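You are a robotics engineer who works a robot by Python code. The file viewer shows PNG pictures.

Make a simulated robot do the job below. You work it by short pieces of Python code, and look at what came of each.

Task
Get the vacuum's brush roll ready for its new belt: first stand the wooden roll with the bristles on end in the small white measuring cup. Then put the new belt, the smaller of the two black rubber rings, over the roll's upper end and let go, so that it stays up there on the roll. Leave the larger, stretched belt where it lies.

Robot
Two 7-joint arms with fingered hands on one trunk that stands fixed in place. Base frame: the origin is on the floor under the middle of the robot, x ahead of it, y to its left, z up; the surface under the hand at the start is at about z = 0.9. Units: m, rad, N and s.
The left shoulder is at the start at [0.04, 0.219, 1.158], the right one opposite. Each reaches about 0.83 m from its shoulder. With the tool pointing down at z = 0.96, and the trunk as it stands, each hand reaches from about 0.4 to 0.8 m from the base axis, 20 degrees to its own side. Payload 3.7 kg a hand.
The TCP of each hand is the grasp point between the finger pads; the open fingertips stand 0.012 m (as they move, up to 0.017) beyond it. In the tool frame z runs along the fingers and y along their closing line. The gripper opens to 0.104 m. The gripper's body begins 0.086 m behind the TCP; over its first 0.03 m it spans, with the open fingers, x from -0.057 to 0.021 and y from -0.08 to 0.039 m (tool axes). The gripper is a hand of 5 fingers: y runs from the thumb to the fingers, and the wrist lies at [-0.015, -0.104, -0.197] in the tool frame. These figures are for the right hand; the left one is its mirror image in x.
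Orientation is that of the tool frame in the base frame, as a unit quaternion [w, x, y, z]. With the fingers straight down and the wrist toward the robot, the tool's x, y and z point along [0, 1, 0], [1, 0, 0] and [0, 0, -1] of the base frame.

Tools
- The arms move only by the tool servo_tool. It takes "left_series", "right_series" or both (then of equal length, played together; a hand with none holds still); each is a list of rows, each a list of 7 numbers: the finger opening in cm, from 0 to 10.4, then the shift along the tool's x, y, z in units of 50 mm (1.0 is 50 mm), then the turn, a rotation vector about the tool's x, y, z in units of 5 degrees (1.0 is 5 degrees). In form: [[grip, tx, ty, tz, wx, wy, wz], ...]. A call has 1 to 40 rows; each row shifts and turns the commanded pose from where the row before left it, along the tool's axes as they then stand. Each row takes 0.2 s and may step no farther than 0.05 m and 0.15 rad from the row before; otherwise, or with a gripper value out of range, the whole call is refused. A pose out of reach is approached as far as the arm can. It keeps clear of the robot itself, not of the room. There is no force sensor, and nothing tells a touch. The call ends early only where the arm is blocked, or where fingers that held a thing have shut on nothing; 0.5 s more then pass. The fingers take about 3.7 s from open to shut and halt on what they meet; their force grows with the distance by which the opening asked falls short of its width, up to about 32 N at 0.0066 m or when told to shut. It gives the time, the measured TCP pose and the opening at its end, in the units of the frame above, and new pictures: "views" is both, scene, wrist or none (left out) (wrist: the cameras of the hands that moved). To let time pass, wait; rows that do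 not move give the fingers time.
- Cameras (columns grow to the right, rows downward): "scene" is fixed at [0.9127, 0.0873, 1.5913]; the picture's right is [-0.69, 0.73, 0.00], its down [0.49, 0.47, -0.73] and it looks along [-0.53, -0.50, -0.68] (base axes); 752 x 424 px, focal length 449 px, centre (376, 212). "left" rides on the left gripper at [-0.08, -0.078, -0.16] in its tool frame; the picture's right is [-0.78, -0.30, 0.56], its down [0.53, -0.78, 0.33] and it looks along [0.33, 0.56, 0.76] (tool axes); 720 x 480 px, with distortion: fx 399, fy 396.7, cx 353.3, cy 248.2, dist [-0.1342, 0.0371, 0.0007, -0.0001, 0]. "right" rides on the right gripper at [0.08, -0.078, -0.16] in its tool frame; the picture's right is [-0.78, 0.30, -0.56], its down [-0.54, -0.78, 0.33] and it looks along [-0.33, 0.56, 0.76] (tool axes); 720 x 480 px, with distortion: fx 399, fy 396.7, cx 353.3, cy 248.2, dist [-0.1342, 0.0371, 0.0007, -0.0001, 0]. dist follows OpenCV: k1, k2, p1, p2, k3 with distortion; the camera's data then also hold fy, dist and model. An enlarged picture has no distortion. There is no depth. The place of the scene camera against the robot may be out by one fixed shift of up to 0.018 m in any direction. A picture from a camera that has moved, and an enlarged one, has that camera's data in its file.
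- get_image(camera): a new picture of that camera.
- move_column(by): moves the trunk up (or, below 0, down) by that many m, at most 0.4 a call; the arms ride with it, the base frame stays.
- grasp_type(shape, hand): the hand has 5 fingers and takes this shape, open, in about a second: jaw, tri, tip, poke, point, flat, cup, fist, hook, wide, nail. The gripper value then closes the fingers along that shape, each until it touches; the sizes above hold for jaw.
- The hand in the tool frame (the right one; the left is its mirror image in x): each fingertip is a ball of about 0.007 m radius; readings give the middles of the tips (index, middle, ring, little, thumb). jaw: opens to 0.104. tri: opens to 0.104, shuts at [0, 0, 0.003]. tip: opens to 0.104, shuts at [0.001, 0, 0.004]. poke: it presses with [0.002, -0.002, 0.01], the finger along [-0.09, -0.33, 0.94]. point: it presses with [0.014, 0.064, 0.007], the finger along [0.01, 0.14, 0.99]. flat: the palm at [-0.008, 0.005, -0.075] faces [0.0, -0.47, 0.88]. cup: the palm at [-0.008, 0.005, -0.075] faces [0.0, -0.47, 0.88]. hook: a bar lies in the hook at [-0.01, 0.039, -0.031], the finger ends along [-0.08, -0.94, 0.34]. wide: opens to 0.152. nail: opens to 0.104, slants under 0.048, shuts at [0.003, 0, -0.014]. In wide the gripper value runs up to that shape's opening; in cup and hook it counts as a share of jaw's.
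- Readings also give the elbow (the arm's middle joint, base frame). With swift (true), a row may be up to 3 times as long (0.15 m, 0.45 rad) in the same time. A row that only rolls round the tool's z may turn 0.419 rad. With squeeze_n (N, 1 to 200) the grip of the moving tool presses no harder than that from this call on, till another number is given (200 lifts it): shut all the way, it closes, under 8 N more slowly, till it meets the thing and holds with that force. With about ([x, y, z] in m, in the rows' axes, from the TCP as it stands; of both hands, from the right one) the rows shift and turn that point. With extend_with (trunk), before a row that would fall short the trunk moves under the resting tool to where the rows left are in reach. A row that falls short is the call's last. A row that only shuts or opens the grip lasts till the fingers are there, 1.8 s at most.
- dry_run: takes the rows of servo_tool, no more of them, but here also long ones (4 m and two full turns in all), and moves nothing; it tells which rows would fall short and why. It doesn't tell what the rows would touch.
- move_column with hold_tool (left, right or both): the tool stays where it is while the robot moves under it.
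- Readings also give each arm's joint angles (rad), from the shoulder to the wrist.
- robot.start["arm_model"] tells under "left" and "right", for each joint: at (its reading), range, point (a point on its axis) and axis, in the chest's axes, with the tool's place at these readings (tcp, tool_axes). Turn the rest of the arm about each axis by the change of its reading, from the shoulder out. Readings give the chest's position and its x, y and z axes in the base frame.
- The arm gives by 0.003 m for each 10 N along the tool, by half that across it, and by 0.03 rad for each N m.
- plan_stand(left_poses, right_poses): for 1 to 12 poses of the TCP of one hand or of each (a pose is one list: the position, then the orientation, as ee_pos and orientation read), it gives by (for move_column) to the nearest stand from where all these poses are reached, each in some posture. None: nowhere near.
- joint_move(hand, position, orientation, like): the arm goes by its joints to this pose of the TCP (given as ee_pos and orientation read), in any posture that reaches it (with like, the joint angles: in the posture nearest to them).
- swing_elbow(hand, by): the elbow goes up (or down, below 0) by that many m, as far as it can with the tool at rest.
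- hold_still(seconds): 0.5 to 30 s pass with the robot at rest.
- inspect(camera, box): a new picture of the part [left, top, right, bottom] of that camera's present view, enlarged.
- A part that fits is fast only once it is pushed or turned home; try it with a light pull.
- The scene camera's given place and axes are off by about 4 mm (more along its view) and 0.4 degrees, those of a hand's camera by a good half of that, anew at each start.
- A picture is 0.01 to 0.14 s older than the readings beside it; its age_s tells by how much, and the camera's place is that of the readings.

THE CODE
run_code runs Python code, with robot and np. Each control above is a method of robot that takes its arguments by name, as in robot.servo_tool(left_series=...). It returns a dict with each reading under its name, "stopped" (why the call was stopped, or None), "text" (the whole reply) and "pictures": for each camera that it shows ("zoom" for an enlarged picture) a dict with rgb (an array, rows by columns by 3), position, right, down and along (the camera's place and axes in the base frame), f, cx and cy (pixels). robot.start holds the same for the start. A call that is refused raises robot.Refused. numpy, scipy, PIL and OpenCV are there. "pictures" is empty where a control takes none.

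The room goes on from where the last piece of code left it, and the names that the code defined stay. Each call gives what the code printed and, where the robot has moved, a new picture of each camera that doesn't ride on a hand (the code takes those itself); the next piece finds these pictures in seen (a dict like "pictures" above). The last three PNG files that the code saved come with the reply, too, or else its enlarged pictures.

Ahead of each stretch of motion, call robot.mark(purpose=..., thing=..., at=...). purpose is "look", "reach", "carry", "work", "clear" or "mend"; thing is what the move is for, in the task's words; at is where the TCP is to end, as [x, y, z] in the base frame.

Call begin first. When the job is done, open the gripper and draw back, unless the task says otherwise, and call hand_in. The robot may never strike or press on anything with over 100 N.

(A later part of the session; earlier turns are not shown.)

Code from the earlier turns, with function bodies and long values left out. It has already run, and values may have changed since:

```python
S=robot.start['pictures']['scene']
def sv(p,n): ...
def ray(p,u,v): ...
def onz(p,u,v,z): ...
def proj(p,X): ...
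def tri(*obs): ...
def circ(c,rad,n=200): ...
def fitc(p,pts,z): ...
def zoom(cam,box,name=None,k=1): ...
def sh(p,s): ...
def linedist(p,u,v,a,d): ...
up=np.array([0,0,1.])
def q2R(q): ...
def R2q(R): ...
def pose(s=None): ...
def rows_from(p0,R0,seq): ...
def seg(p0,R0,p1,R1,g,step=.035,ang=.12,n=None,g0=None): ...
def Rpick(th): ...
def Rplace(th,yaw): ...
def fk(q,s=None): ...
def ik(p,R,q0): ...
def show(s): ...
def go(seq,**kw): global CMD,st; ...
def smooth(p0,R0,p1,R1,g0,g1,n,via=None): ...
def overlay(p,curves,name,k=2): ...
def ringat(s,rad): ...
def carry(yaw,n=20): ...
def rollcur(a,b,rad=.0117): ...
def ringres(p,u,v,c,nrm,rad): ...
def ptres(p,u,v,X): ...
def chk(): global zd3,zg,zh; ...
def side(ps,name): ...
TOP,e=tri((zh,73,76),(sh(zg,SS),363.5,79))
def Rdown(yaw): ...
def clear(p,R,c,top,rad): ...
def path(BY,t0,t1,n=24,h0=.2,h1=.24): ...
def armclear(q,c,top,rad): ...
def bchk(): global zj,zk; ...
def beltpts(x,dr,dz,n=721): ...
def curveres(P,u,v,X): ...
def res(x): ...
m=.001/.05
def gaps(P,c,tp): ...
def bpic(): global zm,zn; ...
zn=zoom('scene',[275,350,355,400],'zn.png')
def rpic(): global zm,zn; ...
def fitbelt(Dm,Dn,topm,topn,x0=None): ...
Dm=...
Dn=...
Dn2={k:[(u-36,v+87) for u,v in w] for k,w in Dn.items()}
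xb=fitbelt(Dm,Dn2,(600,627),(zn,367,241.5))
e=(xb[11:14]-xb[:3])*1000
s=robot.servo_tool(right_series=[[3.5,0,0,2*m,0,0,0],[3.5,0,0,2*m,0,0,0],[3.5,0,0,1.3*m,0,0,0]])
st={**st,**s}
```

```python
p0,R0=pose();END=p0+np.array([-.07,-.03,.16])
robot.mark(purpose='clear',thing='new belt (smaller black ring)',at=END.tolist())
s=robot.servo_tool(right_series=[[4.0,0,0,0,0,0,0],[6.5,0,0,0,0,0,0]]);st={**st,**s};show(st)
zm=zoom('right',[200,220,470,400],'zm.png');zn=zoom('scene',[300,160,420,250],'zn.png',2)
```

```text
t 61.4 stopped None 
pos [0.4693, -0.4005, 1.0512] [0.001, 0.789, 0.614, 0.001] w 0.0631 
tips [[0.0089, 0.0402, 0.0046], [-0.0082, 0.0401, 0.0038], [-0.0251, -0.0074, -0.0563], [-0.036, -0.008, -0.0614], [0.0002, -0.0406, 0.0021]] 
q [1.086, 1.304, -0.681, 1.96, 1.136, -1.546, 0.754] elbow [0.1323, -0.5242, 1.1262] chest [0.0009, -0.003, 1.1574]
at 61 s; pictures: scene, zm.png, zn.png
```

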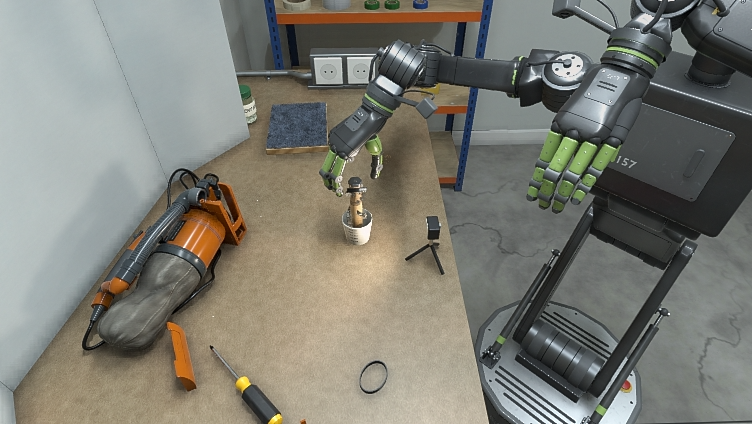

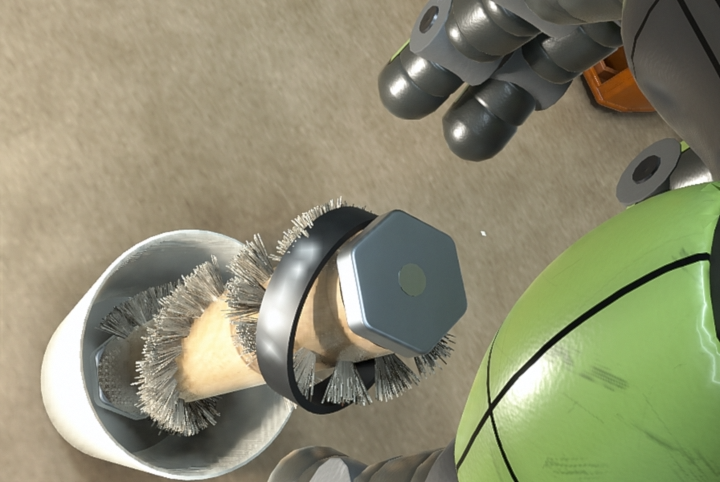

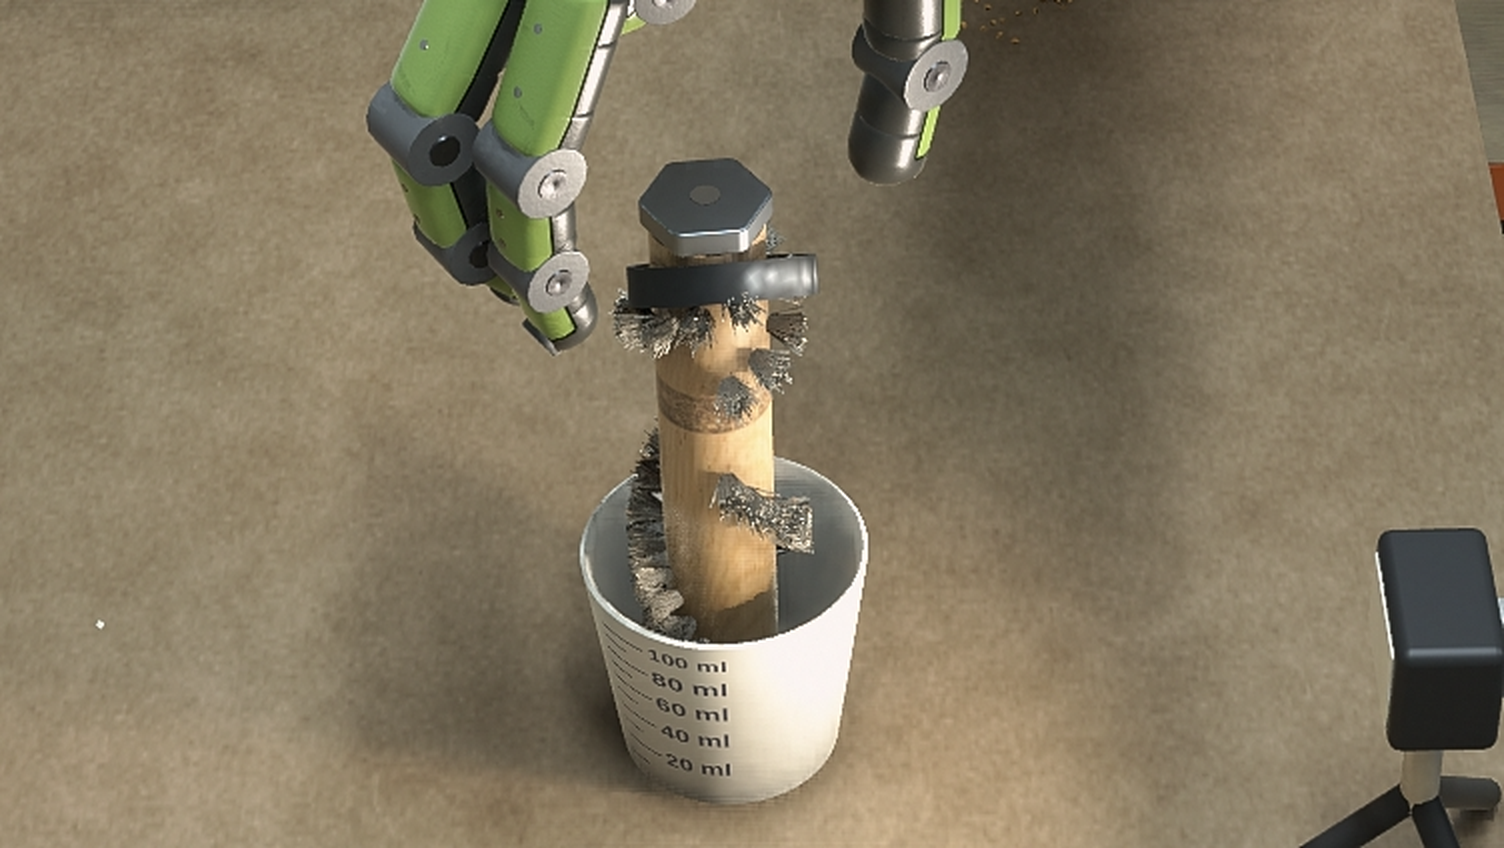

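```python
zn1=zoom('scene',[325,165,390,215])
p0,R0=pose()
seq=smooth(p0,R0,END,R0,6.5,10.4,10,via=[p0+.12*up])
print(robot.dry_run(right_series=rows_from(p0,R0,seq))['text'].split('\n')[0])
s=go(seq)
s=robot.hold_still(seconds=3);st={**st,**s}
zn2=zoom('scene',[325,165,390,215]);side([zn1,zn2],'w.png')
r9=robot.get_image(camera='right')['pictures']['right'];c=proj(r9,TOP-.04*up)[0];print(c)
zm=zoom('right',[c[0]-90,c[1]-60,c[0]+90,c[1]+60],'zm.png')
S2=robot.get_image(camera='scene')['pictures']['scene'];side([S,S2],'w2.png')
```

```text
every row is in reach
t 63.9 stopped None 
pos [0.3979, -0.4321, 1.2139] [0.003, 0.79, 0.614, 0.002] w 0.0976 
tips [[0.0095, 0.0588, 0.0027], [-0.0075, 0.0587, 0.0046], [-0.0251, -0.0074, -0.0563], [-0.036, -0.008, -0.0614], [-0.0005, -0.059, 0.0011]] 
q [1.676, 1.288, -0.742, 1.812, 1.354, -1.97, 0.597] elbow [0.1435, -0.5208, 1.1833] chest [0.0005, -0.0032, 1.157]
err mm [-1.  -1.6  2.5] deg [-0.1103 -0.2309 -0.0705]
[210.0155 282.532 ]
at 68 s; pictures: scene, w.png, zm.png, w2.png
```

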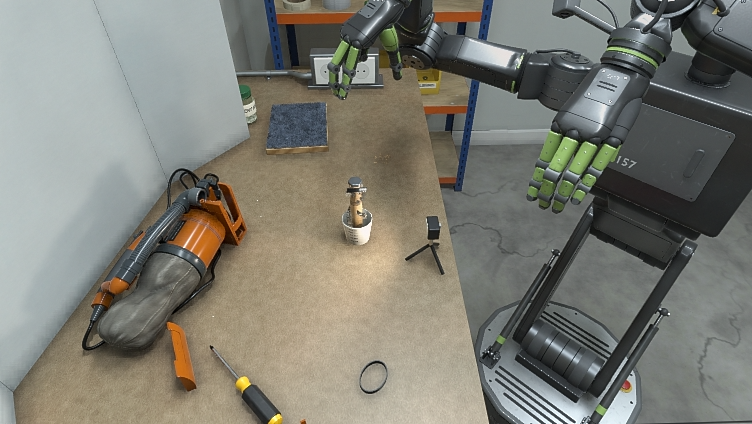

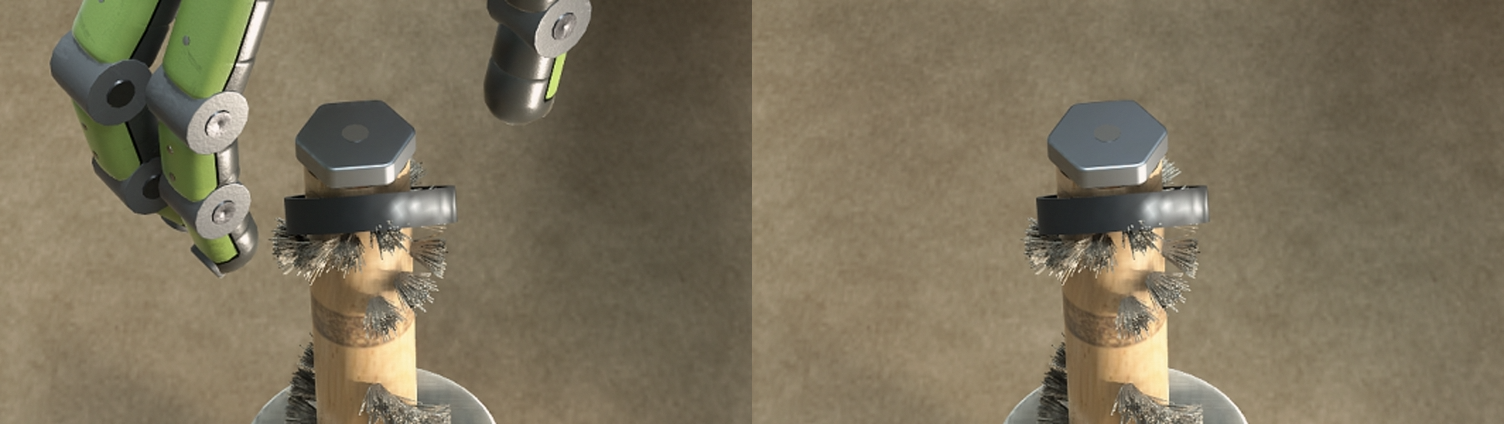

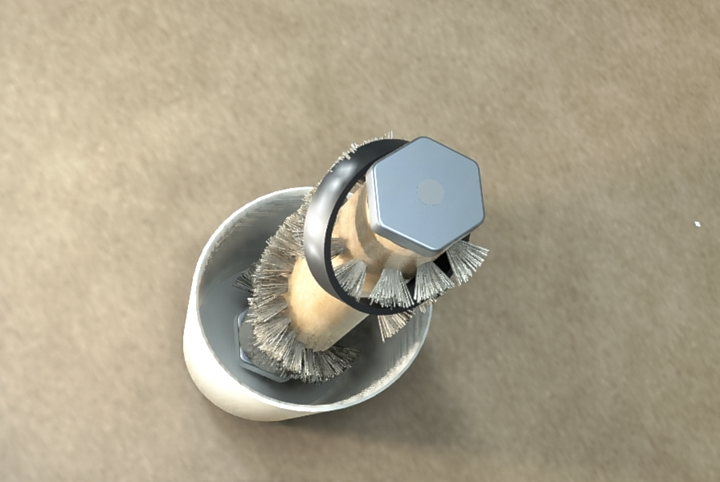

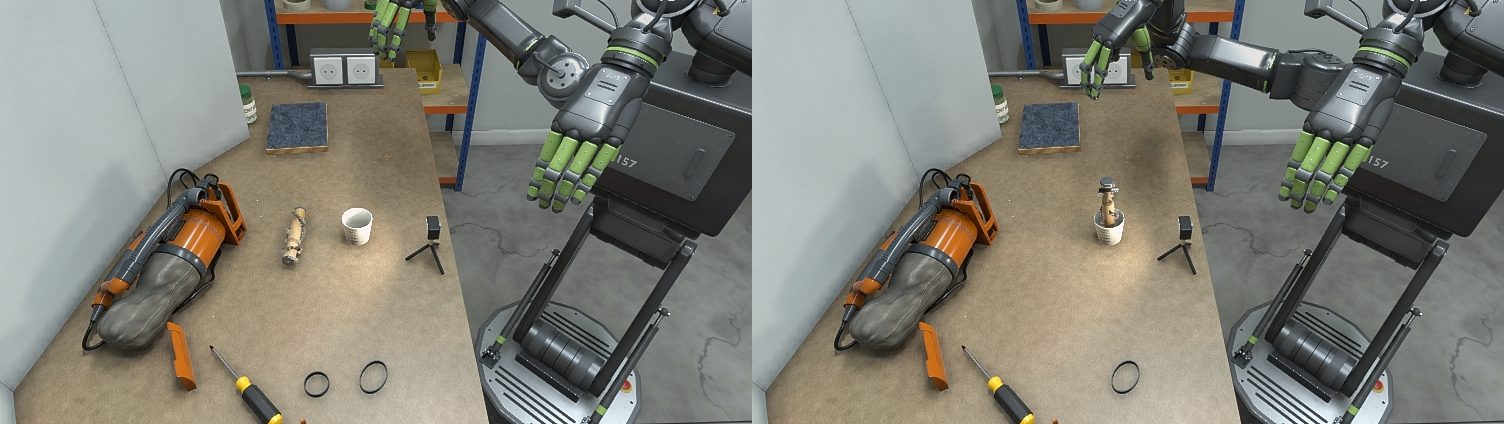

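Request:
hand_in()

```text
Handed in.
```

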